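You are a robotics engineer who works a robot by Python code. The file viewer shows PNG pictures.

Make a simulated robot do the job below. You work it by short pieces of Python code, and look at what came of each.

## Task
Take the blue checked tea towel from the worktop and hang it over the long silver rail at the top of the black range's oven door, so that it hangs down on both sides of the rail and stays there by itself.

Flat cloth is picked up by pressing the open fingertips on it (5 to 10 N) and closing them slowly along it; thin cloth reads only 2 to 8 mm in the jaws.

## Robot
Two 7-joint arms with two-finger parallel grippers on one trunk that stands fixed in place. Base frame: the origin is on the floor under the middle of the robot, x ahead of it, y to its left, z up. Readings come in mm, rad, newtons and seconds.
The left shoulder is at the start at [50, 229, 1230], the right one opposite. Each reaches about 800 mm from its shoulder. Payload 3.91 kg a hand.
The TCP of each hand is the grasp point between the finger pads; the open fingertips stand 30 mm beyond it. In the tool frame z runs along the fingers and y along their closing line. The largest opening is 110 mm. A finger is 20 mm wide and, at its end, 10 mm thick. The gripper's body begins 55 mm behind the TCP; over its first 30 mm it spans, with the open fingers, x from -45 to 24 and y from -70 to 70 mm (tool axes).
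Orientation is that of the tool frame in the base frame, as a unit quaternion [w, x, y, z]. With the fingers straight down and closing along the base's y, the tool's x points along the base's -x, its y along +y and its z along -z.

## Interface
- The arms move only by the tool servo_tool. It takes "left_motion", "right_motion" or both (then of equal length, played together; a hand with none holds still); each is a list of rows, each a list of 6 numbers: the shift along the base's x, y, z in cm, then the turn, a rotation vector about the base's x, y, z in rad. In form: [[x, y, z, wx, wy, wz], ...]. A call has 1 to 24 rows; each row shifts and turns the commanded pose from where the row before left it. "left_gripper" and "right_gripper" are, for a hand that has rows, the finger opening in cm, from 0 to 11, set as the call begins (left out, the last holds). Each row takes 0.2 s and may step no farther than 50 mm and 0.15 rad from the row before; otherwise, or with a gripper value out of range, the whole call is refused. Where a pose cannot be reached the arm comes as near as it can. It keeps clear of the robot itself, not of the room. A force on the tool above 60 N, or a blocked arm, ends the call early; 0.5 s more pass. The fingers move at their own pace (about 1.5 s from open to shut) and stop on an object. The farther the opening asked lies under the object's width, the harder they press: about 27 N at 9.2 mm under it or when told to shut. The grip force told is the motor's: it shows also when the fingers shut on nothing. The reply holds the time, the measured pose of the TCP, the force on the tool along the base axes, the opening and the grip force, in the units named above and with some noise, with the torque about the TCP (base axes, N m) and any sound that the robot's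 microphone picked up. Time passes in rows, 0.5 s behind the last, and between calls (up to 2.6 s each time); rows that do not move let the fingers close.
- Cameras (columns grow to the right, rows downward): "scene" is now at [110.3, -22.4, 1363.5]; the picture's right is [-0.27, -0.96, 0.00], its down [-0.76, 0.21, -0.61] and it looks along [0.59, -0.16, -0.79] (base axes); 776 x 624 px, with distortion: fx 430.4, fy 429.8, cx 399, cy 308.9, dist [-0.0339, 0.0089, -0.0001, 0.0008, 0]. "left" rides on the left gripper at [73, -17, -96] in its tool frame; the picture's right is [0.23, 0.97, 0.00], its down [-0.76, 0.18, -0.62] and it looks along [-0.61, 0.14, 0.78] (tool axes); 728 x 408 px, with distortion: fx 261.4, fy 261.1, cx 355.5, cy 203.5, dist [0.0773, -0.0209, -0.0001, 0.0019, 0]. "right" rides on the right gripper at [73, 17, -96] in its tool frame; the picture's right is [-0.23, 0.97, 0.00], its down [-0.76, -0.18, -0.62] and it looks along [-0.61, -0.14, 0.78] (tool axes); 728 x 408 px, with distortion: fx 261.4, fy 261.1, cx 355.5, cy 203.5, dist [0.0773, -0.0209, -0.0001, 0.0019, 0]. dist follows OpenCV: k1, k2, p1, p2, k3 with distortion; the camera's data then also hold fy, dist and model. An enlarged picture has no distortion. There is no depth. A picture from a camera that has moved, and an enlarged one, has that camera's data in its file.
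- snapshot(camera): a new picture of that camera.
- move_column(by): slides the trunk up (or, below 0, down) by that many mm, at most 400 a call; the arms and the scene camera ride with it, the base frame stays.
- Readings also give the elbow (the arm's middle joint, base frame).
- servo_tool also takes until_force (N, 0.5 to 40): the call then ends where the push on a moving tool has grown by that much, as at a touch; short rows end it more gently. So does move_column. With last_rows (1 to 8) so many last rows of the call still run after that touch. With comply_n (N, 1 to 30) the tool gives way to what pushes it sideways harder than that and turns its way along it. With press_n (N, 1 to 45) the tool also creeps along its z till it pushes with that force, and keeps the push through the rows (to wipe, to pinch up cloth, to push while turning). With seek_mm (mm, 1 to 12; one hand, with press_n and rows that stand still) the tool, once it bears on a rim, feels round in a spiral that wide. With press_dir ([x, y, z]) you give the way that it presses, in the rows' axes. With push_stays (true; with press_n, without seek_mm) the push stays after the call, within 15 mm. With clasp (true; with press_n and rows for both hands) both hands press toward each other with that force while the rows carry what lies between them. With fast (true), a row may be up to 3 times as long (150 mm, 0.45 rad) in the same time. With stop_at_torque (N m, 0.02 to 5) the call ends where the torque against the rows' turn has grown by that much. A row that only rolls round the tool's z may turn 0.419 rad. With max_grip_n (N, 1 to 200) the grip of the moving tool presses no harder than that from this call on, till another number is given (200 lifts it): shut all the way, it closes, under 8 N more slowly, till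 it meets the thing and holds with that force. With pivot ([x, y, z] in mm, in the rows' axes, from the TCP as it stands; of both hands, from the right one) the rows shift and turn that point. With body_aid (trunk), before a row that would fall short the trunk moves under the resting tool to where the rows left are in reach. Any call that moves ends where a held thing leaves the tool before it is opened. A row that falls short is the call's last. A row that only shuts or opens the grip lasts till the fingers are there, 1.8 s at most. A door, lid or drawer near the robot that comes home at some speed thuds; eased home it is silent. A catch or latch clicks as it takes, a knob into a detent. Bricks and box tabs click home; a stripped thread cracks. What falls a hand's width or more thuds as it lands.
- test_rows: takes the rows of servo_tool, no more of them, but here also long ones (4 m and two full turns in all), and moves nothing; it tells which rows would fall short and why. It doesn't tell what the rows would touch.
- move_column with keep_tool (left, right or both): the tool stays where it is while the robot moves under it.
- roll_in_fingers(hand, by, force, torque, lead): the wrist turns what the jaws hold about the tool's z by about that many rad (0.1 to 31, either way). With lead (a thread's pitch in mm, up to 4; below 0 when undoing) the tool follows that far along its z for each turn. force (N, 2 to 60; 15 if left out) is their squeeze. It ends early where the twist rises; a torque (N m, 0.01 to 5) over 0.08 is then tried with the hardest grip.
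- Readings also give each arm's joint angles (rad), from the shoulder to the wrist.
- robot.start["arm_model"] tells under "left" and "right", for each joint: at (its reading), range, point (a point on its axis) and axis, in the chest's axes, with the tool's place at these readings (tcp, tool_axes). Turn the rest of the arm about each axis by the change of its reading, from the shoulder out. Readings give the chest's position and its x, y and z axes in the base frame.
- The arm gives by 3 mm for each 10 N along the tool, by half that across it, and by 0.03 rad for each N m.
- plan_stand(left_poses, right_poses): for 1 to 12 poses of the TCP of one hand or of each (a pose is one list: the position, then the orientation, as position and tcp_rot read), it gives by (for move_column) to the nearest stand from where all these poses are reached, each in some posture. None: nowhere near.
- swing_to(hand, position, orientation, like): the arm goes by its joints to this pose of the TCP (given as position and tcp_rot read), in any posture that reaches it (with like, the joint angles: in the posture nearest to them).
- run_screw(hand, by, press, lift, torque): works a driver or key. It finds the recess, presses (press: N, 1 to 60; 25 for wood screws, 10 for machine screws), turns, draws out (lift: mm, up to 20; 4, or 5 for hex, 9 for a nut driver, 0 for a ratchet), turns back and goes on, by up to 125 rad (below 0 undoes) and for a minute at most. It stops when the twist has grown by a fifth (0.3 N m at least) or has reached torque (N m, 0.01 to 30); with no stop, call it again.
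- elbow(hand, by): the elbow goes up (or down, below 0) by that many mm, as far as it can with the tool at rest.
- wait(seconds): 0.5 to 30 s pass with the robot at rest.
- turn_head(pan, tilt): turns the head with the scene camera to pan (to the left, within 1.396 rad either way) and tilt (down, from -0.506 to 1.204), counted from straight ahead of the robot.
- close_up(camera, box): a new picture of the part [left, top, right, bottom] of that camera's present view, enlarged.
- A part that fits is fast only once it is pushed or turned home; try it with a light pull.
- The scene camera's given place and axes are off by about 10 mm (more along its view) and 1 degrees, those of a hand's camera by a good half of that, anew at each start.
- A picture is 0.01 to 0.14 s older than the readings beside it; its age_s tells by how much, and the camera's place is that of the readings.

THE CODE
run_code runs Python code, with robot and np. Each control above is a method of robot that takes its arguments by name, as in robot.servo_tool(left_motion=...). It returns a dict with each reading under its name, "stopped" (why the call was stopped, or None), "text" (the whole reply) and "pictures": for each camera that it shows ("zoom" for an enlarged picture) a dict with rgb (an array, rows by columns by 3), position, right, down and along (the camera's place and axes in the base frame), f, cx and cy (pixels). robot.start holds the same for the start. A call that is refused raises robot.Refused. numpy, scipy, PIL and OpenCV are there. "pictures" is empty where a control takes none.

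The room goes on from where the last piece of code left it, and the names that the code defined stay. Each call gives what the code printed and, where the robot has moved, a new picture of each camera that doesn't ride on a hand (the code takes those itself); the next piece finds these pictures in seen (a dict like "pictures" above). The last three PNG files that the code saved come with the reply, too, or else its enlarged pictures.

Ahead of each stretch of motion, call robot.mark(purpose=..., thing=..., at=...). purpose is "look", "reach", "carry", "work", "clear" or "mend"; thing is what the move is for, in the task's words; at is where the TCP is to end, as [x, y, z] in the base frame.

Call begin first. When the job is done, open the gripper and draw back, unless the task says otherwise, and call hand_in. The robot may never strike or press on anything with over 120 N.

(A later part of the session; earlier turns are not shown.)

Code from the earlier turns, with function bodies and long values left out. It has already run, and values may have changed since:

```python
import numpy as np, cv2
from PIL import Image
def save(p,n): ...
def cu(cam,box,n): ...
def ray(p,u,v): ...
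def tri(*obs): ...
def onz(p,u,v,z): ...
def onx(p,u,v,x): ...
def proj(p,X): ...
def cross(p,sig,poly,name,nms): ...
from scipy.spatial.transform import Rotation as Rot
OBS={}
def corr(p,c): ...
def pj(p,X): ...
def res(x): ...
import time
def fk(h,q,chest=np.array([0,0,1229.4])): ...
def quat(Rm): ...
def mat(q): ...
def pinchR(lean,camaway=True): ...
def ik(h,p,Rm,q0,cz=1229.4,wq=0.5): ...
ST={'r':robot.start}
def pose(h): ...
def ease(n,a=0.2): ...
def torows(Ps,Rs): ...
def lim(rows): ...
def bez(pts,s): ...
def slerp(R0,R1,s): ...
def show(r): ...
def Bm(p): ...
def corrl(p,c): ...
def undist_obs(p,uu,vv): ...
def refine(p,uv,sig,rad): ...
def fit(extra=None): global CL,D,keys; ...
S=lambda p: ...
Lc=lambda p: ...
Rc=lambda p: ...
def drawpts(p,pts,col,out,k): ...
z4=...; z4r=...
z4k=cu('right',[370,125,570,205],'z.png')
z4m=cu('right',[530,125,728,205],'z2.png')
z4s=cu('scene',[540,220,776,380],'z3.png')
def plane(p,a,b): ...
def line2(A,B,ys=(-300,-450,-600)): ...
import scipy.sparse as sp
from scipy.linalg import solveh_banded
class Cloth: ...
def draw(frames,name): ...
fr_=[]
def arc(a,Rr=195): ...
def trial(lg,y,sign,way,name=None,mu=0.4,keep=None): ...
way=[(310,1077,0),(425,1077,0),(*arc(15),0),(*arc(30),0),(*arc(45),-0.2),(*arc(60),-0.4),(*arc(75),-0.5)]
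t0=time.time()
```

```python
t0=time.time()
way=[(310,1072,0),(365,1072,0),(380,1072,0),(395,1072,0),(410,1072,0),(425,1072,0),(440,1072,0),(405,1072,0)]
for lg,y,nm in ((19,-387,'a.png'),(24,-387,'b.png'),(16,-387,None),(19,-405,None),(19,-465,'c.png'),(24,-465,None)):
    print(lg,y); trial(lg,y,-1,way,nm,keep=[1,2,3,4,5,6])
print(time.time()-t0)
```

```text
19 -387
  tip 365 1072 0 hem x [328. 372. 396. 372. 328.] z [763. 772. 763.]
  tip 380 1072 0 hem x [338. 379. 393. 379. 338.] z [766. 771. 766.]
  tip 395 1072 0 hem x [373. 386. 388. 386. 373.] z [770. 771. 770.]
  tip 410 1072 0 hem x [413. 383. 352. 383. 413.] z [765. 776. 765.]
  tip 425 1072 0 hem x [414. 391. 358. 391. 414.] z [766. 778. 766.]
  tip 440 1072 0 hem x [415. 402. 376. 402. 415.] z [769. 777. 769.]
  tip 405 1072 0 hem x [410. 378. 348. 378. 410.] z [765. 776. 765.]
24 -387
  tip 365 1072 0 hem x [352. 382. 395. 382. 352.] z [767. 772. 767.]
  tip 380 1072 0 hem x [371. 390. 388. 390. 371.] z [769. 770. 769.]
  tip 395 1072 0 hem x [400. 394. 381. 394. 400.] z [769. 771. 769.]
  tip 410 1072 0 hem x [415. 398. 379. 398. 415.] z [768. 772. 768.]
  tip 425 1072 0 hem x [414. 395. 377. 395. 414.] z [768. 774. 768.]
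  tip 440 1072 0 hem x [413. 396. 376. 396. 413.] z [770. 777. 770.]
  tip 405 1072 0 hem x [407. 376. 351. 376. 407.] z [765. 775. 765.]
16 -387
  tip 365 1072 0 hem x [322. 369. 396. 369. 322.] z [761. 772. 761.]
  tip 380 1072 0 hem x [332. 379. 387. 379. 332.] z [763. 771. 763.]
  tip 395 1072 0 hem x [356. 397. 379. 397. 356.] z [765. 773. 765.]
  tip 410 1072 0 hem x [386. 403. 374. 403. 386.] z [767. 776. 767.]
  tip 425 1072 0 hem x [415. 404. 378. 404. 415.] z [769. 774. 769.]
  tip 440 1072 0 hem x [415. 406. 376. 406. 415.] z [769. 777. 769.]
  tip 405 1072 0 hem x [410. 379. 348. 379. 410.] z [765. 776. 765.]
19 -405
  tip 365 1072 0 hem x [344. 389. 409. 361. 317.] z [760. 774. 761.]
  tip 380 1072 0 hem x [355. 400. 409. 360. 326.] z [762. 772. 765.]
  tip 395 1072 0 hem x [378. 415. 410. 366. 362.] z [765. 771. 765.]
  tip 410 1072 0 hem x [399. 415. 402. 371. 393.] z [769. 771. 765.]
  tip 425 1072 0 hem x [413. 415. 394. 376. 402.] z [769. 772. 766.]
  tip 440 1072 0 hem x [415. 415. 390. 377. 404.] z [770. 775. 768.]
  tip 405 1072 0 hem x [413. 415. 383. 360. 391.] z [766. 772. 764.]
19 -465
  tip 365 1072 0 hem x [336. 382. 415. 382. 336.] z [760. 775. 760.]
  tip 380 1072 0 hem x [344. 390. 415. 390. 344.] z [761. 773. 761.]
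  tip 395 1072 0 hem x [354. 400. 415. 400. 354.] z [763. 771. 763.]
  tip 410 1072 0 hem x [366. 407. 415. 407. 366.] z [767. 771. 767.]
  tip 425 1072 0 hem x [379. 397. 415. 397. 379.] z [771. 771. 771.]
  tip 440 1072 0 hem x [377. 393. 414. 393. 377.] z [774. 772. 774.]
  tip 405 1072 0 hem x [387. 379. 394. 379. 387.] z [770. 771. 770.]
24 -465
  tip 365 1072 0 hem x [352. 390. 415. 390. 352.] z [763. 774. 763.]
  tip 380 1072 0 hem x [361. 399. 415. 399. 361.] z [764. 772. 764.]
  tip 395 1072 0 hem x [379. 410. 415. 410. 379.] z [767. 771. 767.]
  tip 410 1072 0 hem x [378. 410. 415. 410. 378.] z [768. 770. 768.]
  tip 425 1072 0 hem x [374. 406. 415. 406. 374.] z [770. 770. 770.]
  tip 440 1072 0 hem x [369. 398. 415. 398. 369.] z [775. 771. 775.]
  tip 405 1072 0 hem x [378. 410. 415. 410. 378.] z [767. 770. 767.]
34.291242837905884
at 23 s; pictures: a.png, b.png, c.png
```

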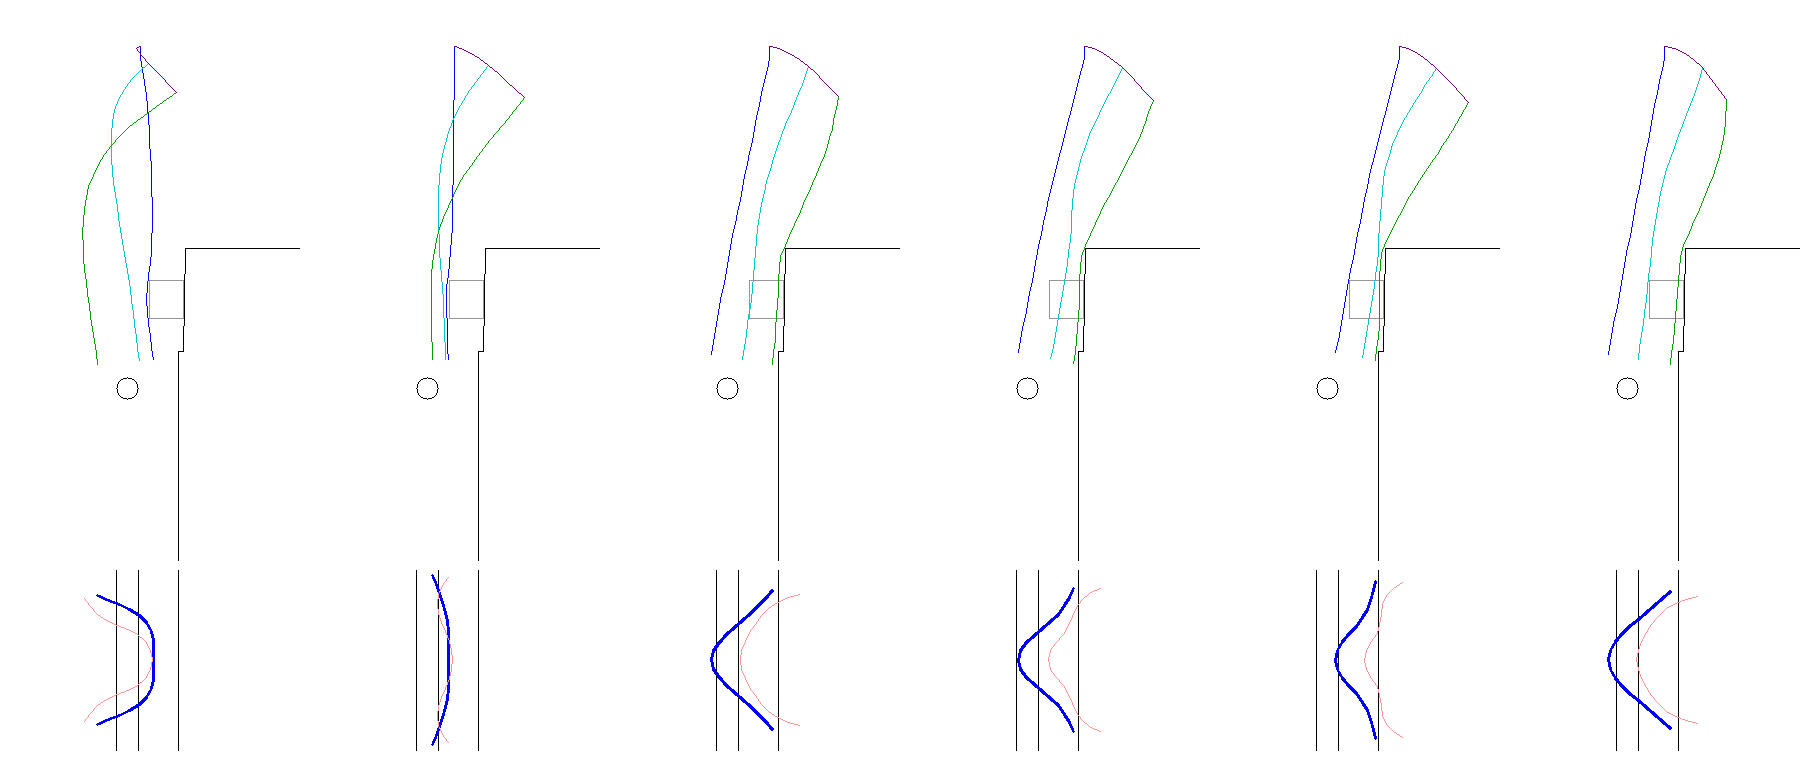

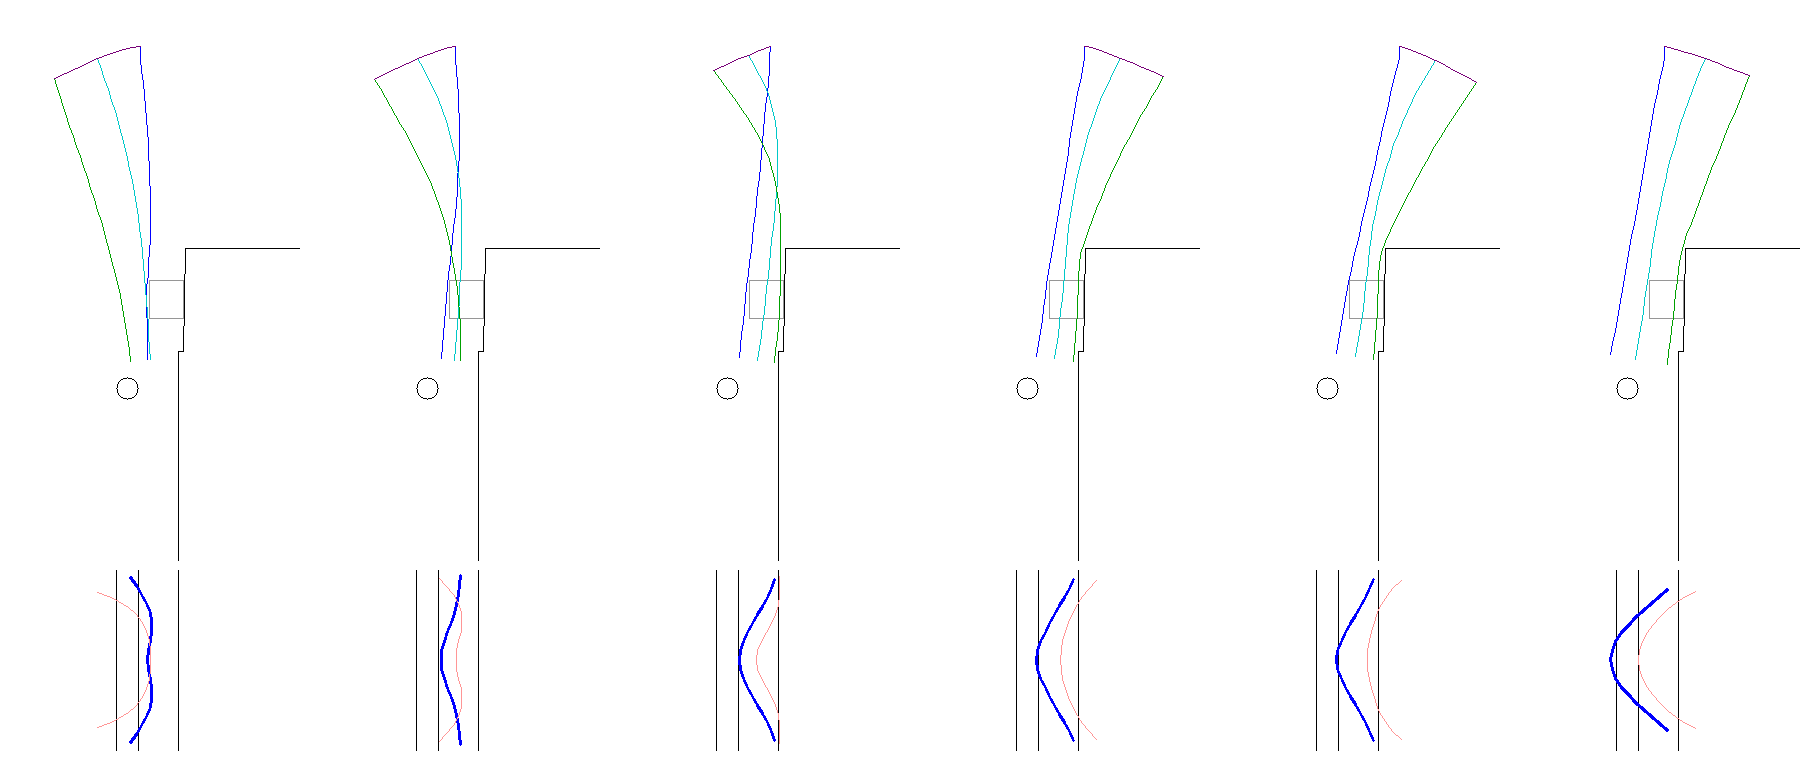

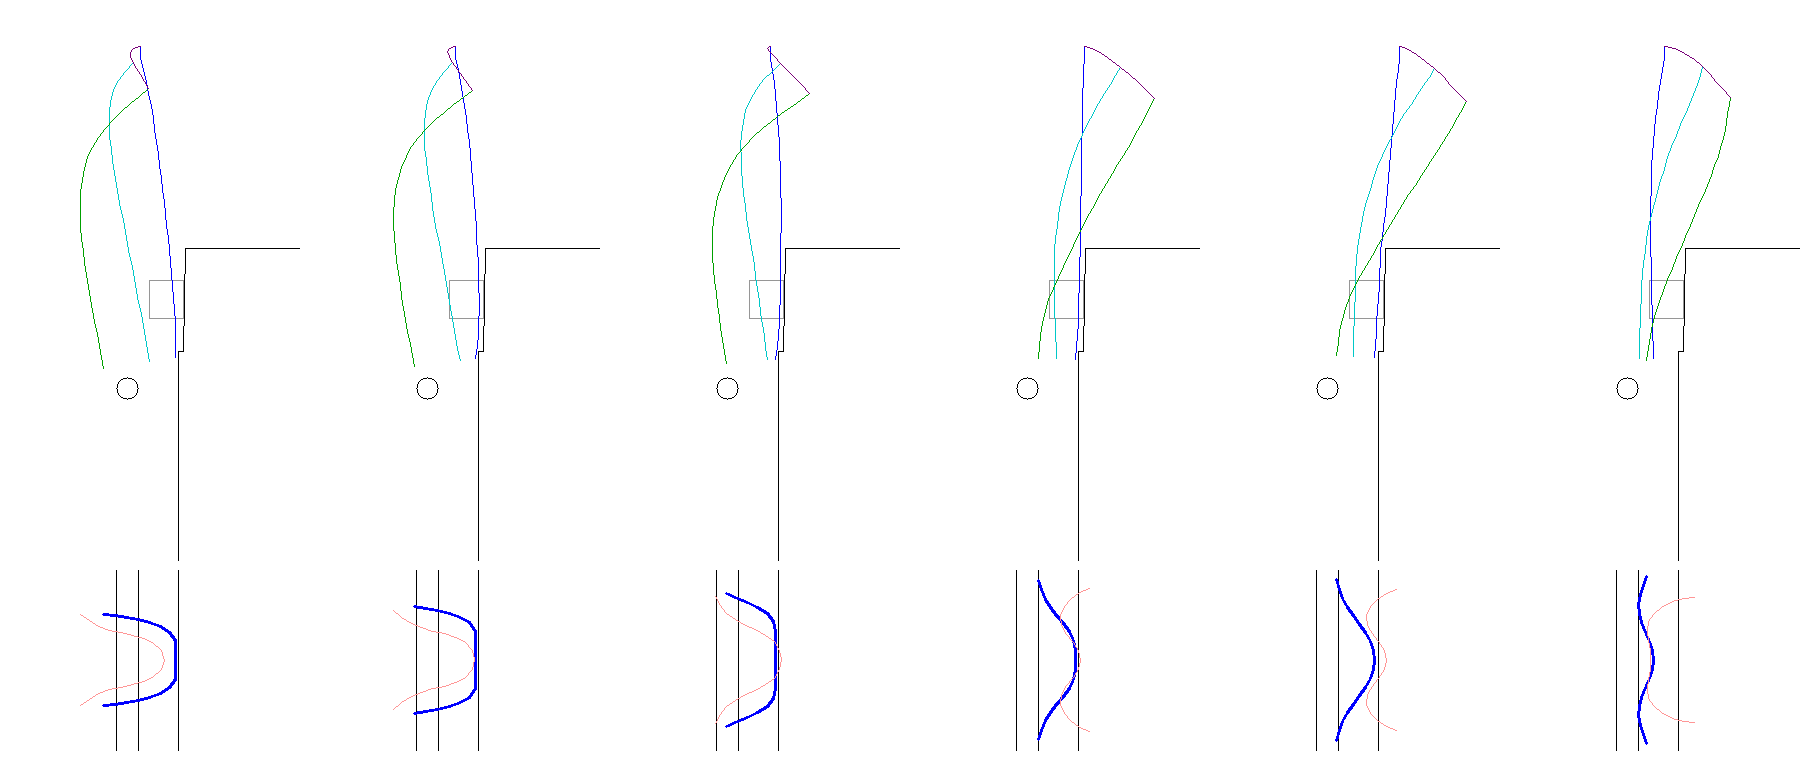

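```python
pr,Rr=pose('right'); tip0=pr+30*Rr[:,2]
def hangR(lean,tilt=0.0):
    z=np.array([0,-np.sin(lean),-np.cos(lean)]); y=np.array([-1.,0,0]); return Rot.from_rotvec([0,-tilt,0]).as_matrix()@np.stack([np.cross(y,z),y,z],1)
Rh=hangR(np.radians(22)); print(Rot.from_matrix(Rh@Rr.T).as_rotvec())
s=ease(24,0.3); tips=bez([tip0,[320,-270,1280],[280,-520,1240],[335,-535,1093]],s); Rs=slerp(Rr,Rh,np.r_[ease(21,0.25),1,1,1])
Pr=tips-30*Rs[:,:,2]; rows=torows(Pr,Rs); print(tips[::3].round())
t=robot.test_rows(right_motion=rows)['text']; print(lim(rows),t)
def brief(r): ST['r']=r; p,Rm=pose('right'); print('tip',(p+30*Rm[:,2]).round(1),'F',r['right_wrist_force'],'grip',r['right_gripper_width'],r['right_finger_force'],'q',r['right_joint angles'],'elbow',r['right_elbow'],r['stopped'],[l for l in r['text'].split('\n') if 'sound' in l or 'heard' in l])
if 'every row' in t:
    robot.mark(purpose='carry',thing='blue checked tea towel',at=[float(v) for v in Pr[-1]])
    brief(robot.servo_tool(right_motion=rows))
    pr5=robot.snapshot(camera='right')['pictures']['right']; save(pr5,'r1.png')
    z5=cu('scene',[540,100,776,400],'z.png')
```

```text
[ 0.011 -0.015 -1.843]
[[ 450. -169. 1272.]
 [ 435. -180. 1273.]
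 [ 398. -222. 1272.]
 [ 353. -300. 1263.]
 [ 323. -384. 1241.]
 [ 311. -460. 1204.]
 [ 317. -514. 1152.]
 [ 329. -532. 1109.]
 [ 335. -535. 1093.]]
(np.float64(30.0), np.float64(0.117)) right hand would fall short: row 11, 12, 13, 14, 15, 16 (row 11: joint 1, 6 at its end (1 is at the shoulder); short by 4.0 mm and 0.017 rad; another posture of the arm reaches the last pose; with body_aid the robot looks for a place from which the rows are in reach)
at 23 s; pictures: scene
```

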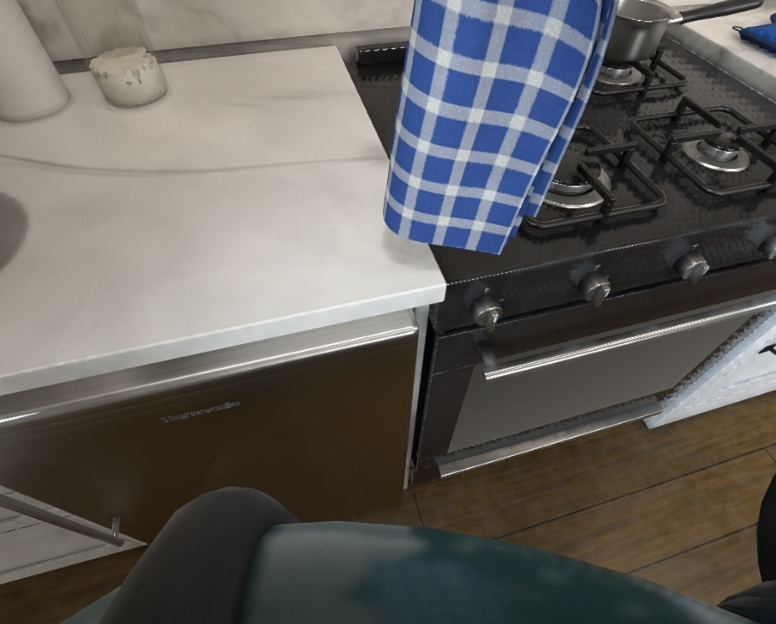

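```python
for c1,c2,mt in (([350,-270,1260],[305,-470,1150],0.0),([350,-270,1255],[305,-470,1150],0.12),([345,-250,1255],[310,-440,1130],0.15)):
    tips=bez([tip0,c1,c2,[335,-535,1093]],s); sr=np.r_[ease(21,0.25),1,1,1]; Rs=slerp(Rr,Rh,sr)
    Rs=np.array([Rot.from_rotvec([0,-mt*np.sin(np.pi*t),0]).as_matrix()@R_ for t,R_ in zip(s,Rs)])
    Pr=tips-30*Rs[:,:,2]; rows=torows(Pr,Rs); print(tips[::3].round().tolist()); print(lim(rows),robot.test_rows(right_motion=rows)['text'])
later=[(430,1090,22,0),(425,1000,22,0),(385,940,22,15),(310,880,20,25),(255,790,16,35),(255,710,14,45),(285,650,12,55),(220,640,12,55)]
Ps=[pr]+list(Pr[[4,8,12,16,20,24]]); Rl_=[Rr]+list(Rs[[4,8,12,16,20,24]])
for x,z,le,tl in later:
    R_=hangR(np.radians(le),np.radians(tl)); Ps.append(np.array([x,-535,z])-30*R_[:,2]); Rl_.append(R_)
print(robot.test_rows(right_motion=torows(np.array(Ps),Rl_))['text'])
```

```text
[[450.0, -169.0, 1272.0], [439.0, -180.0, 1270.0], [409.0, -220.0, 1261.0], [371.0, -289.0, 1235.0], [344.0, -365.0, 1199.0], [329.0, -438.0, 1159.0], [327.0, -498.0, 1121.0], [332.0, -527.0, 1100.0], [335.0, -535.0, 1093.0]]
(np.float64(28.5), np.float64(0.117)) right hand would fall short: row 14, 15, 16, 17, 19 (row 14: joint 1, 6 at its end (1 is at the shoulder); short by 16.0 mm and 0.07 rad; another posture of the arm reaches the last pose; with body_aid the robot looks for a place from which the rows are in reach)
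[[450.0, -169.0, 1272.0], [439.0, -180.0, 1270.0], [409.0, -220.0, 1259.0], [371.0, -289.0, 1233.0], [344.0, -365.0, 1197.0], [329.0, -438.0, 1158.0], [327.0, -498.0, 1121.0], [332.0, -527.0, 1100.0], [335.0, -535.0, 1093.0]]
(np.float64(28.5), np.float64(0.118)) right hand would fall short: row 14, 15, 16, 17, 18 (row 14: joint 1, 6 at its end (1 is at the shoulder); short by 10.0 mm and 0.035 rad; another posture of the arm reaches the last pose; with body_aid the robot looks for a place from which the rows are in reach)
[[450.0, -169.0, 1272.0], [438.0, -178.0, 1270.0], [407.0, -211.0, 1258.0], [370.0, -274.0, 1229.0], [344.0, -347.0, 1190.0], [330.0, -421.0, 1149.0], [328.0, -487.0, 1115.0], [332.0, -524.0, 1097.0], [335.0, -535.0, 1093.0]]
(np.float64(28.0), np.float64(0.119)) right hand would fall short: row 15, 16, 17, 18, 19, 21 (row 15: joint 1, 6 at its end (1 is at the shoulder); short by 10.0 mm and 0.035 rad; another posture of the arm reaches the last pose; with body_aid the robot looks for a place from which the rows are in reach)
right hand would fall short: row 4, 5, 6, 12, 13, 14 (row 4: joint 1, 6 at its end (1 is at the shoulder); short by 31.0 mm and 0.14 rad; another posture of the arm reaches the last pose; with body_aid the robot looks for a place from which the rows are in reach)
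at 23 s; pictures: scene
```

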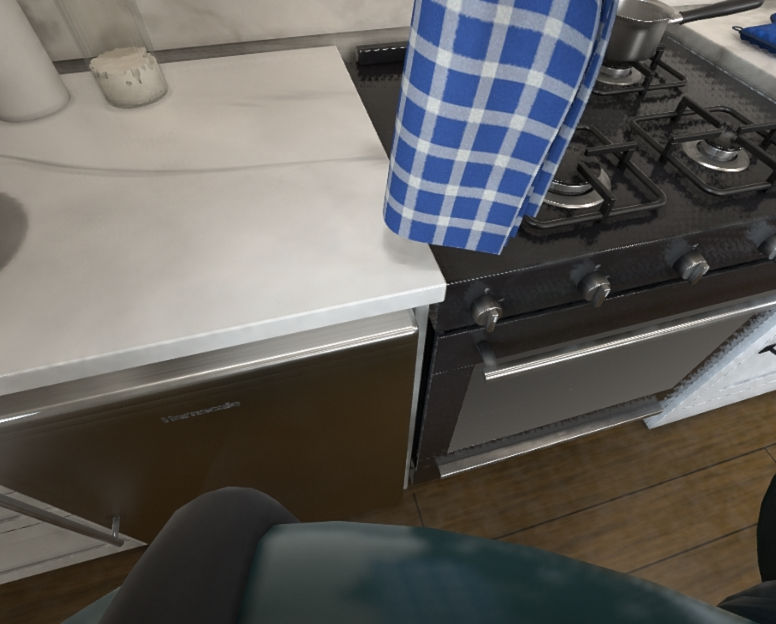

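```python
qn=np.array(ST['r']['right_joint angles'])
for x,y,z,le,tl in [(335,-535,1093,22,0),(335,-535,1093,22,15),(335,-535,1093,10,10),(430,-535,1090,22,0),(344,-365,1199,22,0),(255,-535,710,14,45),(285,-535,650,12,55),(220,-535,640,12,55)]:
    R_=hangR(np.radians(le),np.radians(tl)); q,e=ik('right',np.array([x,y,z])-30*R_[:,2],R_,qn,1130); print((x,y,z,le,tl),q.round(2),round(e,1),fk('right',q,np.array([0,0,1130]))[2][3].round())
def mkpath(c1,c2,end,le,tl,mt,nrot=21):
    tips=bez([tip0,c1,c2,end],s); sr=np.r_[ease(nrot,0.25),np.ones(24-nrot)]; Rs=slerp(Rr,hangR(np.radians(le),np.radians(tl)),sr)
    Rs=np.array([Rot.from_rotvec([0,-mt*np.sin(np.pi*t),0]).as_matrix()@R_ for t,R_ in zip(s,Rs)])
    Pr=tips-30*Rs[:,:,2]; return tips,Pr,Rs,torows(Pr,Rs)
for args in [([370,-280,1270],[330,-520,1200],[335,-535,1093],22,0,0.25),([370,-280,1270],[330,-520,1200],[335,-535,1093],22,12,0.15),([400,-300,1275],[320,-560,1240],[335,-535,1093],22,0,0.0),([400,-300,1275],[320,-560,1240],[335,-535,1093],22,10,0.1),([370,-280,1270],[330,-520,1200],[335,-535,1093],22,20,0.1)]:
    tips,Pr,Rs,rows=mkpath(*args); print(args,lim(rows),robot.test_rows(right_motion=rows)['text'][:150])
```

```text
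(335, -535, 1093, 22, 0) [ 2.97  1.39 -2.57  1.81 -1.69  2.01  1.77] 14.8 [  78. -532. 1191.]
(335, -535, 1093, 22, 15) [ 2.17  1.65 -1.57  2.01 -1.84  2.01  1.8 ] 0.0 [  45. -540. 1127.]
(335, -535, 1093, 10, 10) [ 1.59  1.62 -1.    1.82 -1.64  2.01  1.72] 0.0 [  50. -539. 1141.]
(430, -535, 1090, 22, 0) [ 2.16  1.23 -1.81  1.52 -1.79  1.98  1.71] 0.0 [ 153. -515. 1194.]
(344, -365, 1199, 22, 0) [ 2.91  0.88 -2.35  1.83 -1.11  2.01  2.17] 0.0 [ 112. -459. 1329.]
(255, -535, 710, 14, 45) [ 2.11  2.57 -2.57  1.96 -2.46  0.4   1.57] 3.7 [-160. -407.  986.]
(285, -535, 650, 12, 55) [ 1.73  2.07 -2.57  1.85 -2.86  0.09  2.48] 86.9 [ -85. -506. 1091.]
(220, -535, 640, 12, 55) [ 0.61  1.37 -2.3   1.62 -1.11 -1.17  1.25] 0.0 [  83. -530. 1059.]
([370, -280, 1270], [330, -520, 1200], [335, -535, 1093], 22, 0, 0.25) (np.float64(29.8), np.float64(0.123)) right hand would fall short: row 15, 16, 17, 18, 20 (row 15: joint 1, 6 at its end (1 is at the shoulder); short by 25.0 mm and 0.105 rad; another pos
([370, -280, 1270], [330, -520, 1200], [335, -535, 1093], 22, 12, 0.15) (np.float64(29.9), np.float64(0.121)) right hand would fall short: row 15, 16, 17, 18, 20 (row 15: joint 1, 6 at its end (1 is at the shoulder); short by 9.0 mm and 0.035 rad; another post
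([400, -300, 1275], [320, -560, 1240], [335, -535, 1093], 22, 0, 0.0) (np.float64(31.3), np.float64(0.117)) right hand would fall short: row 14, 15, 16, 17 (row 14: joint 1, 6 at its end (1 is at the shoulder); short by 29.0 mm and 0.122 rad; another posture
([400, -300, 1275], [320, -560, 1240], [335, -535, 1093], 22, 10, 0.1) (np.float64(31.6), np.float64(0.119)) right hand would fall short: row 14, 15, 16, 17, 18 (row 14: joint 1, 6 at its end (1 is at the shoulder); short by 8.0 mm and 0.035 rad; another post
([370, -280, 1270], [330, -520, 1200], [335, -535, 1093], 22, 20, 0.1) (np.float64(30.0), np.float64(0.121)) right hand would fall short: row 16, 17, 18 (row 16: joint 1, 6 at its end (1 is at the shoulder); short by 17.0 mm and 0.087 rad; another posture of
at 23 s; pictures: scene
```

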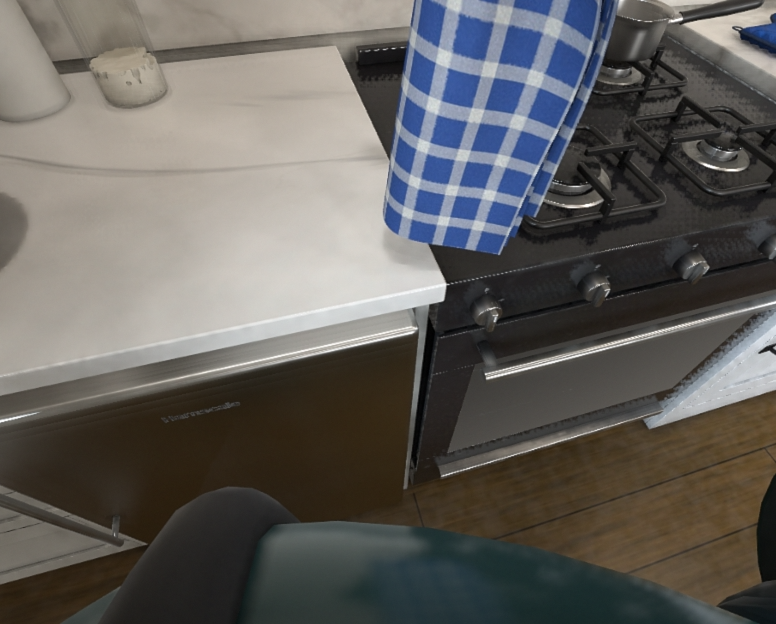

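```python
def track(Ps,Rs,q,cz):
    out=[]
    for p,R_ in zip(Ps,Rs):
        q,e=ik('right',p,R_,q,cz); out.append(np.r_[q,e])
    return np.array(out)
tips,Pr,Rs,rows=mkpath([350,-270,1260],[305,-480,1170],[335,-535,1093],20,0,0.0)
later=[(335,1093,20,0),(430,1090,20,0),(425,1000,20,0),(385,940,18,12),(310,880,15,22),(255,790,12,32),(255,710,10,42),(285,650,10,50),(220,640,10,50)]
LP=[];LR=[]
for a,b in zip(later[:-1],later[1:]):
    for t in (1/3,2/3,1):
        x,z,le,tl=np.array(a)*(1-t)+np.array(b)*t; R_=hangR(np.radians(le),np.radians(tl)); LP.append(np.array([x,-535,z])-30*R_[:,2]); LR.append(R_)
for cz in (1200,1240,1280):
    q=qn.copy()
    for c_ in np.linspace(1130,cz,6): q,e=ik('right',pr,Rr,q,c_)
    o=track(list(Pr)+LP,list(Rs)+LR,q,cz); print(cz); print(o[::4].round(2))
```

```text
1200
[[ 2.25  0.75 -1.53  1.74 -1.26  1.71  0.77  0.  ]
 [ 2.29  0.81 -1.55  1.82 -1.26  1.75  0.96  0.  ]
 [ 2.38  1.   -1.61  2.01 -1.27  1.89  1.35  0.  ]
 [ 2.54  1.28 -1.85  2.13 -1.37  2.01  1.59  0.  ]
 [ 2.97  1.43 -2.49  2.06 -1.57  2.01  1.77 10.2 ]
 [ 2.92  1.54 -2.57  1.94 -1.76  2.01  1.83 10.02]
 [ 2.1   1.6  -1.76  1.93 -1.82  1.99  1.79  0.  ]
 [ 1.97  1.33 -1.84  1.63 -1.81  1.78  1.81  0.  ]
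 [ 1.82  1.54 -1.93  1.85 -1.95  1.44  1.95  0.  ]
 [ 1.72  1.96 -2.12  2.13 -2.26  0.98  2.03  0.  ]
 [ 1.7   2.04 -2.57  1.94 -2.86  0.34  2.47 11.97]
 [ 1.48  1.64 -2.57  1.69 -2.86  0.13  2.85 99.32]
 [-0.81  0.63  0.15  1.36 -2.86 -0.2   1.94  0.  ]]
1240
[[ 2.19  0.8  -1.56  1.85 -1.3   1.64  0.81  0.  ]
 [ 2.24  0.85 -1.58  1.93 -1.31  1.68  1.    0.  ]
 [ 2.32  1.05 -1.63  2.11 -1.32  1.82  1.4   0.  ]
 [ 2.32  1.35 -1.71  2.22 -1.45  1.98  1.63  0.  ]
 [ 2.97  1.55 -2.54  2.14 -1.68  2.01  1.78  3.91]
 [ 1.81  1.63 -1.55  2.01 -1.82  1.93  1.85  0.  ]
 [ 1.78  1.63 -1.58  1.97 -1.85  1.87  1.83  0.  ]
 [ 1.69  1.35 -1.63  1.65 -1.88  1.72  1.83  0.  ]
 [ 1.52  1.52 -1.75  1.83 -2.    1.34  2.    0.  ]
 [ 1.38  1.83 -2.01  2.06 -2.38  0.78  2.26  0.  ]
 [ 1.58  1.84 -2.57  1.85 -2.86  0.27  2.65 38.03]
 [-0.64  0.69  0.06  1.33 -2.86 -0.06  1.97  0.  ]
 [-0.66  0.61  0.04  1.16 -2.86 -0.3   1.91  0.  ]]
1280
[[ 2.14  0.84 -1.59  1.94 -1.37  1.56  0.85  0.  ]
 [ 2.18  0.89 -1.61  2.02 -1.37  1.61  1.04  0.  ]
 [ 2.24  1.1  -1.66  2.21 -1.4   1.76  1.43  0.  ]
 [ 2.24  1.41 -1.74  2.3  -1.54  1.9   1.65  0.  ]
 [ 2.15  1.62 -1.84  2.2  -1.76  1.93  1.79  0.  ]
 [ 2.07  1.66 -1.92  2.03 -1.88  1.84  1.87  0.  ]
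 [ 2.05  1.66 -1.95  1.98 -1.91  1.78  1.86  0.  ]
 [ 1.91  1.34 -2.01  1.65 -1.84  1.56  1.89  0.  ]
 [ 1.74  1.47 -2.12  1.79 -2.02  1.2   2.06  0.  ]
 [ 1.61  1.77 -2.34  1.98 -2.49  0.72  2.35  0.  ]
 [ 1.44  1.62 -2.57  1.73 -2.86  0.25  2.86 60.78]
 [-0.5   0.65 -0.05  1.11 -2.86 -0.16  1.94  0.  ]
 [-0.49  0.59 -0.09  0.89 -2.86 -0.43  1.91  0.  ]]
at 23 s; pictures: none, as the robot has not moved
```

```python
def lpath(later,y=-535,n=3):
    LP=[];LR=[]
    for a,b in zip(later[:-1],later[1:]):
        for t in np.arange(1,n+1)/n:
            x,z,le,tl=np.array(a)*(1-t)+np.array(b)*t; R_=hangR(np.radians(le),np.radians(tl)); LP.append(np.array([x,y,z])-30*R_[:,2]); LR.append(R_)
    return LP,LR
later=[(335,1093,20,0),(430,1090,20,0),(425,1000,20,0),(385,940,20,8),(310,880,20,14),(255,790,20,20),(255,710,20,24),(285,650,20,25),(220,680,20,25)]
LP,LR=lpath(later)
for cz in (1260,1280):
    q=qn.copy()
    for c_ in np.linspace(1130,cz,6): q,e=ik('right',pr,Rr,q,c_)
    o=track(list(Pr)+LP,list(Rs)+LR,q,cz); print(cz); print(o[12::3].round(2))
t0=time.time()
way=[(320,1075,0),(432,1075,0),(430,1030,0),(420,985,0.05),(385,930,0.14),(310,875,0.25),(255,790,0.35),(250,715,0.42),(285,650,0.44)]
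for lg,y,nm in ((19,-543,'a.png'),(24,-543,None),(19,-465,'b.png')):
    print(lg,y); c,fr=trial(lg,y,-1,way,None)
    c.pin=c.pin[:0]
    for i in range(60): c.step(np.zeros((0,3)),dt=0.02,damp=1)
    fr.append((c.x.copy(),c.I)); print('final hem z',c.x[c.I[-1],2].mean(),'fold z',c.x[c.I[0],2].mean())
    if nm: draw([(x+[0,0,60]*0 if False else x,I) for x,I in [fr[i] for i in (1,2,3,4,5,7,8)]],nm)
print(time.time()-t0)
```

```text
1260
[[ 2.28  1.38 -1.73  2.26 -1.49  1.94  1.64  0.  ]
 [ 2.22  1.56 -1.79  2.21 -1.67  1.99  1.74  0.  ]
 [ 2.15  1.64 -1.87  2.09 -1.81  1.94  1.83  0.  ]
 [ 2.11  1.65 -1.92  2.   -1.87  1.87  1.85  0.  ]
 [ 2.09  1.65 -1.93  1.98 -1.88  1.84  1.84  0.  ]
 [ 2.    1.33 -1.97  1.64 -1.81  1.68  1.84  0.  ]
 [ 1.84  1.33 -2.06  1.65 -1.86  1.45  1.93  0.  ]
 [ 1.75  1.51 -2.14  1.84 -2.07  1.22  2.09  0.  ]
 [ 1.64  1.72 -2.27  2.01 -2.39  0.99  2.28  0.  ]
 [ 1.5   1.61 -2.57  1.91 -2.86  0.68  2.84  8.44]
 [-0.57  0.39  0.4   1.64 -2.86  0.76  1.44  0.02]
 [-0.26  0.14  0.62  1.33 -2.86  0.66  0.96  2.43]
 [-0.47  0.1   0.67  1.56 -2.77  0.7   0.95  0.  ]]
1280
[[ 2.24  1.41 -1.74  2.3  -1.54  1.9   1.65  0.  ]
 [ 2.17  1.58 -1.81  2.24 -1.71  1.94  1.75  0.  ]
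 [ 2.1   1.65 -1.88  2.1  -1.84  1.89  1.85  0.  ]
 [ 2.06  1.66 -1.94  2.01 -1.89  1.81  1.87  0.  ]
 [ 2.05  1.66 -1.95  1.98 -1.91  1.78  1.86  0.  ]
 [ 1.96  1.33 -1.98  1.64 -1.82  1.63  1.86  0.  ]
 [ 1.79  1.32 -2.07  1.64 -1.87  1.4   1.95  0.  ]
 [ 1.7   1.48 -2.15  1.82 -2.09  1.16  2.13  0.  ]
 [ 1.58  1.66 -2.29  1.97 -2.43  0.92  2.36  0.  ]
 [-0.88  1.17  0.04  1.85 -2.86  0.77  2.42  0.02]
 [-0.48  0.26  0.48  1.56 -2.86  0.74  1.25  0.02]
 [-0.19  0.1   0.7   1.23 -2.86  0.61  0.83  1.45]
 [-0.39  0.05  0.73  1.47 -2.75  0.67  0.81  0.  ]]
19 -543
  tip 432 1075 0 hem x [415. 405. 376. 405. 415.] z [770. 779. 770.]
  tip 430 1030 0 hem x [415. 402. 378. 402. 415.] z [725. 733. 725.]
  tip 420 985 0.05 hem x [415. 400. 368. 400. 415.] z [679. 688. 679.]
  tip 385 930 0.14 hem x [404. 398. 377. 398. 404.] z [627. 629. 627.]
  tip 310 875 0.25 hem x [380. 380. 381. 380. 380.] z [591. 591. 591.]
  tip 255 790 0.35 hem x [382. 382. 382. 382. 382.] z [577. 577. 577.]
  tip 250 715 0.42 hem x [381. 381. 381. 381. 381.] z [583. 583. 583.]
  tip 285 650 0.44 hem x [382. 381. 381. 381. 382.] z [592. 592. 592.]
final hem z 592.4453947634486 fold z 620.0704024104017
24 -543
  tip 432 1075 0 hem x [412. 396. 378. 396. 412.] z [772. 778. 772.]
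  tip 430 1030 0 hem x [411. 391. 379. 391. 411.] z [728. 733. 728.]
  tip 420 985 0.05 hem x [411. 390. 371. 390. 411.] z [681. 687. 681.]
  tip 385 930 0.14 hem x [394. 381. 373. 381. 394.] z [627. 628. 627.]
  tip 310 875 0.25 hem x [383. 382. 382. 382. 383.] z [591. 591. 591.]
  tip 255 790 0.35 hem x [384. 384. 384. 384. 384.] z [577. 577. 577.]
  tip 250 715 0.42 hem x [383. 382. 382. 382. 383.] z [583. 583. 583.]
  tip 285 650 0.44 hem x [384. 384. 384. 384. 384.] z [593. 593. 593.]
final hem z 592.9738845369736 fold z 620.6275490854648
19 -465
  tip 432 1075 0 hem x [375. 406. 415. 406. 375.] z [775. 774. 775.]
  tip 430 1030 0 hem x [382. 400. 414. 400. 382.] z [731. 729. 731.]
  tip 420 985 0.05 hem x [384. 406. 415. 406. 384.] z [683. 684. 683.]
  tip 385 930 0.14 hem x [374. 393. 415. 393. 374.] z [625. 630. 625.]
  tip 310 875 0.25 hem x [380. 380. 381. 380. 380.] z [591. 591. 591.]
  tip 255 790 0.35 hem x [382. 382. 382. 382. 382.] z [577. 577. 577.]
  tip 250 715 0.42 hem x [381. 381. 381. 381. 381.] z [583. 583. 583.]
  tip 285 650 0.44 hem x [382. 381. 381. 381. 382.] z [592. 592. 592.]
final hem z 592.4453947406478 fold z 620.0704024379356
40.35836362838745
at 23 s; pictures: none, as the robot has not moved
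```

```python
for lg in (19,23):
  for roll in (0.2,0.38):
    y=-543; c=Cloth(lg=lg); c.obst=False; A=[320,y,1075,0,0]; c.init(A[:3],-1)
    for i in range(40): c.step(c.tg(A[:3],*A[3:]),dt=0.06,damp=5)
    c.obst=True; fr=[]
    for Bq,n in (([320,y,1075,0,roll],40),([395,y,1075,0,roll],30),([432,y,1075,0,roll],16),([430,y,1030,0,roll],16)):
        c.go(A,Bq,n); c.go(Bq,Bq,10); A=Bq; hem=c.x[c.I[-1]]; print(lg,roll,Bq[0],Bq[2],'x',hem[[0,4,9,14,18],0].round(),'y',(hem[[0,9,18],1]-y).round(),'z',hem[[0,9,18],2].round())
for le,tl in ((0,0),(5,5),(8,10),(10,5),(12,12)):
    tips,Pr,Rs,rows=mkpath([350,-270,1260],[305,-480,1170],[335,-535,1093],le,tl,0.05)
    later=[(335,1093,le,tl),(430,1090,le,tl),(425,1000,le,tl),(385,940,le,8),(310,880,5,12),(255,790,0,15),(255,710,0,18),(285,650,0,20),(220,680,0,20)]
    LP,LR=lpath(later,n=2)
    print(le,tl,robot.test_rows(right_motion=rows)['text'][:130],'|',robot.test_rows(right_motion=torows(np.array(list(Pr[::3])+LP),list(Rs[::3])+LR))['text'][:130])
```

```text
19 0.2 320 1075 x [325. 356. 359. 305. 273.] y [-37.  52.  22.] z [757. 781. 764.]
19 0.2 395 1075 x [366. 386. 416. 373. 344.] y [-38.  53.  35.] z [759. 779. 765.]
19 0.2 432 1075 x [381. 376. 414. 381. 362.] y [-40.  51.  35.] z [762. 778. 769.]
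19 0.2 430 1030 x [381. 381. 403. 362. 351.] y [-41.  60.  52.] z [719. 736. 730.]
19 0.38 320 1075 x [353. 364. 333. 286. 276.] y [-9. 79.  5.] z [756. 785. 765.]
19 0.38 395 1075 x [386. 411. 397. 355. 352.] y [ 1. 88.  9.] z [755. 787. 765.]
19 0.38 432 1075 x [378. 403. 399. 367. 377.] y [-2. 88.  5.] z [761. 788. 767.]
19 0.38 430 1030 x [386. 408. 399. 380. 382.] y [ 5. 96.  3.] z [714. 746. 722.]
23 0.2 320 1075 x [344. 369. 366. 310. 268.] y [-45.  50.  40.] z [759. 781. 766.]
23 0.2 395 1075 x [363. 384. 415. 382. 337.] y [-42.  50.  72.] z [760. 778. 771.]
23 0.2 432 1075 x [379. 376. 410. 404. 357.] y [-48.  47. 107.] z [763. 778. 784.]
23 0.2 430 1030 x [382. 380. 403. 412. 386.] y [-58.  41. 137.] z [720. 733. 744.]
23 0.38 320 1075 x [366. 371. 341. 288. 262.] y [-13.  78.  20.] z [757. 785. 767.]
23 0.38 395 1075 x [377. 402. 409. 357. 333.] y [-12.  81.  36.] z [757. 785. 769.]
23 0.38 432 1075 x [373. 397. 405. 361. 359.] y [-11.  84.  20.] z [763. 786. 770.]
23 0.38 430 1030 x [388. 406. 385. 351. 350.] y [ 9. 97. 16.] z [715. 749. 728.]
0 0 right hand would fall short: row 14, 15, 16, 17, 18 (row 14: joint 1, 6 at its end (1 is at the shoulder); short by 14.0 mm and 0. | right hand would fall short: row 5, 6, 7, 8, 22 (row 5: joint 1, 6 at its end (1 is at the shoulder); short by 35.0 mm and 0.157 r
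5 5 right hand would fall short: row 14, 15, 16, 17, 18 (row 14: joint 1, 6 at its end (1 is at the shoulder); short by 9.0 mm and 0.0 | right hand would fall short: row 5, 6, 7, 8, 22 (row 5: joint 1, 6 at its end (1 is at the shoulder); short by 29.0 mm and 0.122 r
8 10 right hand would fall short: row 15, 16, 17, 18 (row 15: joint 1, 6 at its end (1 is at the shoulder); short by 28.0 mm and 0.122  | right hand would fall short: row 5, 6, 7, 8, 22 (row 5: joint 1, 6 at its end (1 is at the shoulder); short by 25.0 mm and 0.105 r
10 5 right hand would fall short: row 14, 15, 16, 17, 18 (row 14: joint 1, 6 at its end (1 is at the shoulder); short by 11.0 mm and 0. | right hand would fall short: row 5, 6, 7, 8, 22 (row 5: joint 1, 6 at its end (1 is at the shoulder); short by 34.0 mm and 0.14 ra
12 12 right hand would fall short: row 15, 16, 17, 18 (row 15: joint 1, 6 at its end (1 is at the shoulder); short by 28.0 mm and 0.122  | right hand would fall short: row 5, 6, 7, 8, 22 (row 5: joint 1, 6 at its end (1 is at the shoulder); short by 24.0 mm and 0.105 r
at 23 s; pictures: scene
```

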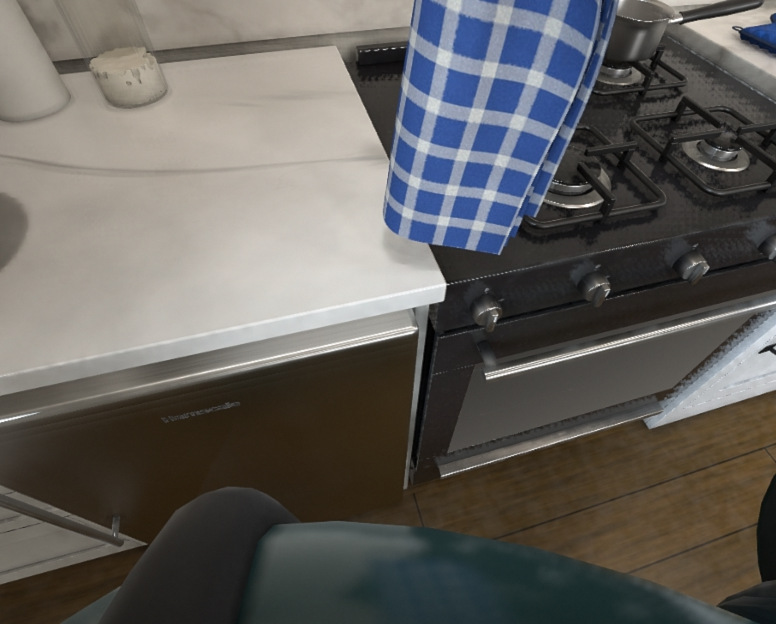

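```python
robot.mark(purpose='carry',thing='blue checked tea towel',at=[335,-525,1121])
r=robot.move_column(by=148,keep_tool='right'); brief(r); print(r['chest position'],r['trunk travel left (down, up)'])
pr,Rr=pose('right'); tip0=pr+30*Rr[:,2]
for args in [([350,-270,1260],[305,-480,1170],[335,-535,1093],19,0,0.0),([360,-280,1265],[320,-500,1170],[335,-535,1093],19,0,0.1)]:
    tips,Pr,Rs,rows=mkpath(*args); print(args,lim(rows),robot.test_rows(right_motion=rows)['text'][:150])
```

```text
tip [ 450.4 -167.9 1270.6] F [0.7, 0.9, -1.1] grip 6.3 15.2 q [2.145, 0.834, -1.599, 1.932, -1.36, 1.562, 0.843] elbow [235.0, -441.7, 1396.3] None []
[0.3, -0.4, 1276.7] [-498.0, 5.0]
([350, -270, 1260], [305, -480, 1170], [335, -535, 1093], 19, 0, 0.0) (np.float64(28.7), np.float64(0.117)) every row is in reach
([360, -280, 1265], [320, -500, 1170], [335, -535, 1093], 19, 0, 0.1) (np.float64(29.4), np.float64(0.118)) every row is in reach
at 26 s; pictures: scene
```

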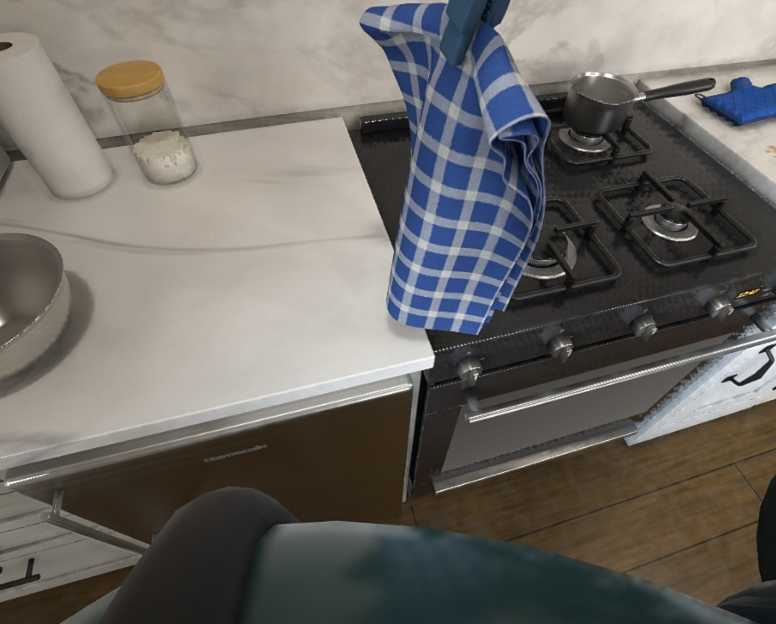

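```python
z6=cu('scene',[350,170,590,350],'z.png')
z6b=cu('scene',[330,0,590,200],'z2.png')
```

```text
z.png (628, 776, 3) {'position': array([ 110.4,  -22.4, 1410.3]), 'right': array([-0.267, -0.964,  0.   ]), 'down': array([-0.762,  0.211, -0.612]), 'along': array([ 0.59 , -0.163, -0.791]), 'f': 1381.2, 'cx': 157.9, 'cy': 472.9, 'age_s': 0.025}
z2.png (628, 776, 3) {'position': array([ 110.4,  -22.4, 1410.3]), 'right': array([-0.267, -0.964,  0.   ]), 'down': array([-0.762,  0.211, -0.612]), 'along': array([ 0.59 , -0.163, -0.791]), 'f': 1260.9, 'cx': 205.9, 'cy': 936.3, 'age_s': 0.025}
at 26 s; pictures: z.png, z2.png
```

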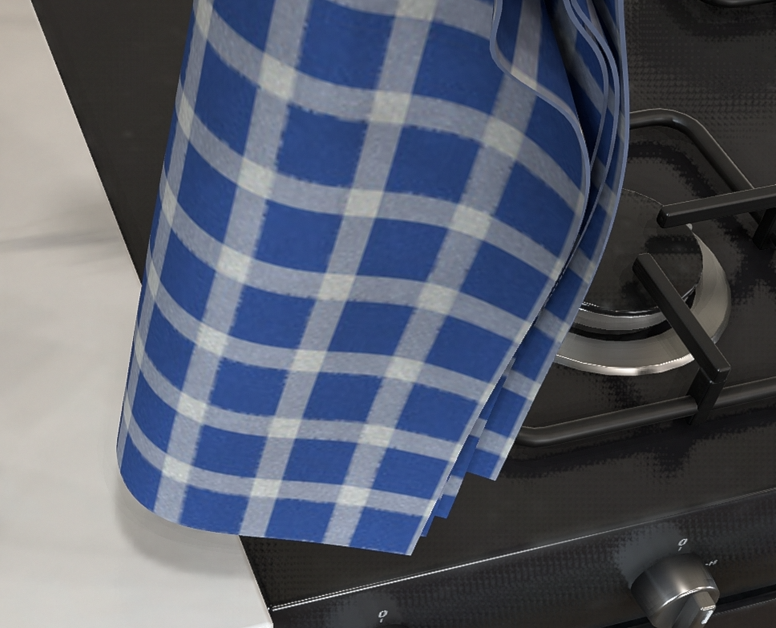

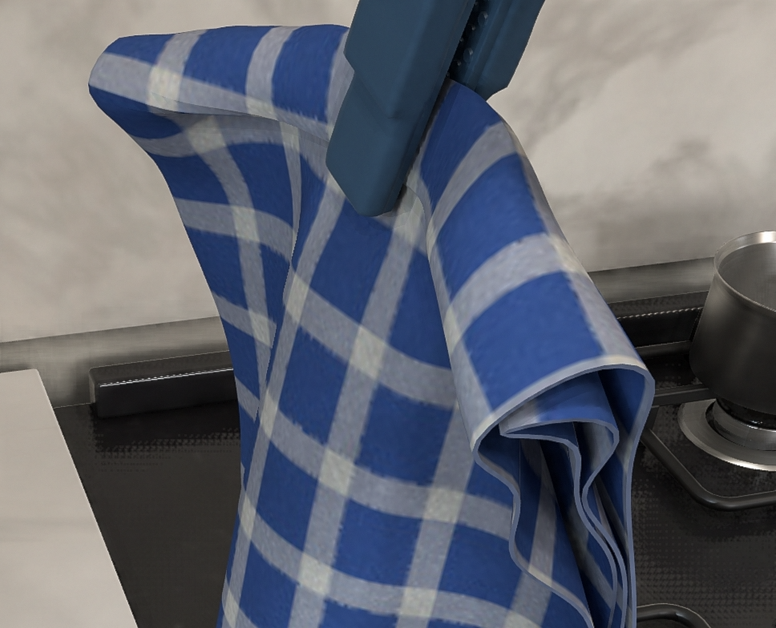

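```python
for nm,a,b in (('L4 corner',(443,614),(412,555)),('L3 corner',(458,594),(428,536)),('L2',(478,573),(448,517)),('L1 corner',(528,525),(495,480)),('x1',(392,546),(351,496)),('x2',(309,537),(265,487)),('x3',(226,518),(177,467)),('hem3',(216,578),(167,519)),('up1',(530,193),(470,219)),('up3',(312,143),(255,177))):
    X,e=tri((S(z4),*a),(S(z6),*b)); print(nm,X,e,(X-tip0).round())
```

```text
L4 corner [ 397.5 -218.7  947.1] [0.7, 0.7] [ -53.  -51. -324.]
L3 corner [ 399.1 -224.5  956. ] [0.8, 0.8] [ -51.  -57. -315.]
L2 [ 399.  -231.   966.7] [0.8, 0.8] [ -51.  -63. -304.]
L1 corner [ 391.3 -241.2  996.8] [0.4, 0.4] [ -59.  -73. -274.]
x1 [ 406.6 -191.5  984. ] [0.2, 0.2] [ -44.  -24. -287.]
x2 [ 417.9 -160.   986.1] [0.6, 0.6] [ -33.    8. -285.]
x3 [ 432.4 -129.1  990.8] [0.7, 0.7] [ -18.   39. -280.]
hem3 [ 430.9 -125.4  960.2] [0.8, 0.8] [ -20.   43. -310.]
up1 [ 405.3 -211.5 1120.2] [0.2, 0.2] [ -45.  -44. -150.]
up3 [ 428.8 -149.  1130.7] [0.0, 0.0] [ -22.   19. -140.]
at 26 s; pictures: none, as the robot has not moved
```

```python
tips,Pr,Rs,rows=mkpath([350,-270,1260],[305,-480,1170],[337,-537,1093],19,0,0.0)
robot.mark(purpose='carry',thing='blue checked tea towel',at=[float(v) for v in Pr[-1]])
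brief(robot.servo_tool(right_motion=rows))
pr5=robot.snapshot(camera='right')['pictures']['right']; save(pr5,'r1.png')
z5=cu('scene',[560,130,776,420],'z.png')
```

```text
tip [ 335.7 -538.7 1093.8] F [0.1, -0.2, -0.9] grip 6.3 15.9 q [1.955, 1.655, -1.854, 1.963, -1.883, 1.766, 1.833] elbow [46.4, -539.2, 1270.0] None []
z.png (628, 776, 3) {'position': array([ 110.3,  -22.5, 1411.5]), 'right': array([-0.267, -0.964,  0.   ]), 'down': array([-0.762,  0.211, -0.612]), 'along': array([ 0.59 , -0.163, -0.791]), 'f': 910.6, 'cx': -105.6, 'cy': 387.8, 'age_s': 0.021}
at 32 s; pictures: scene, r1.png, z.png
```

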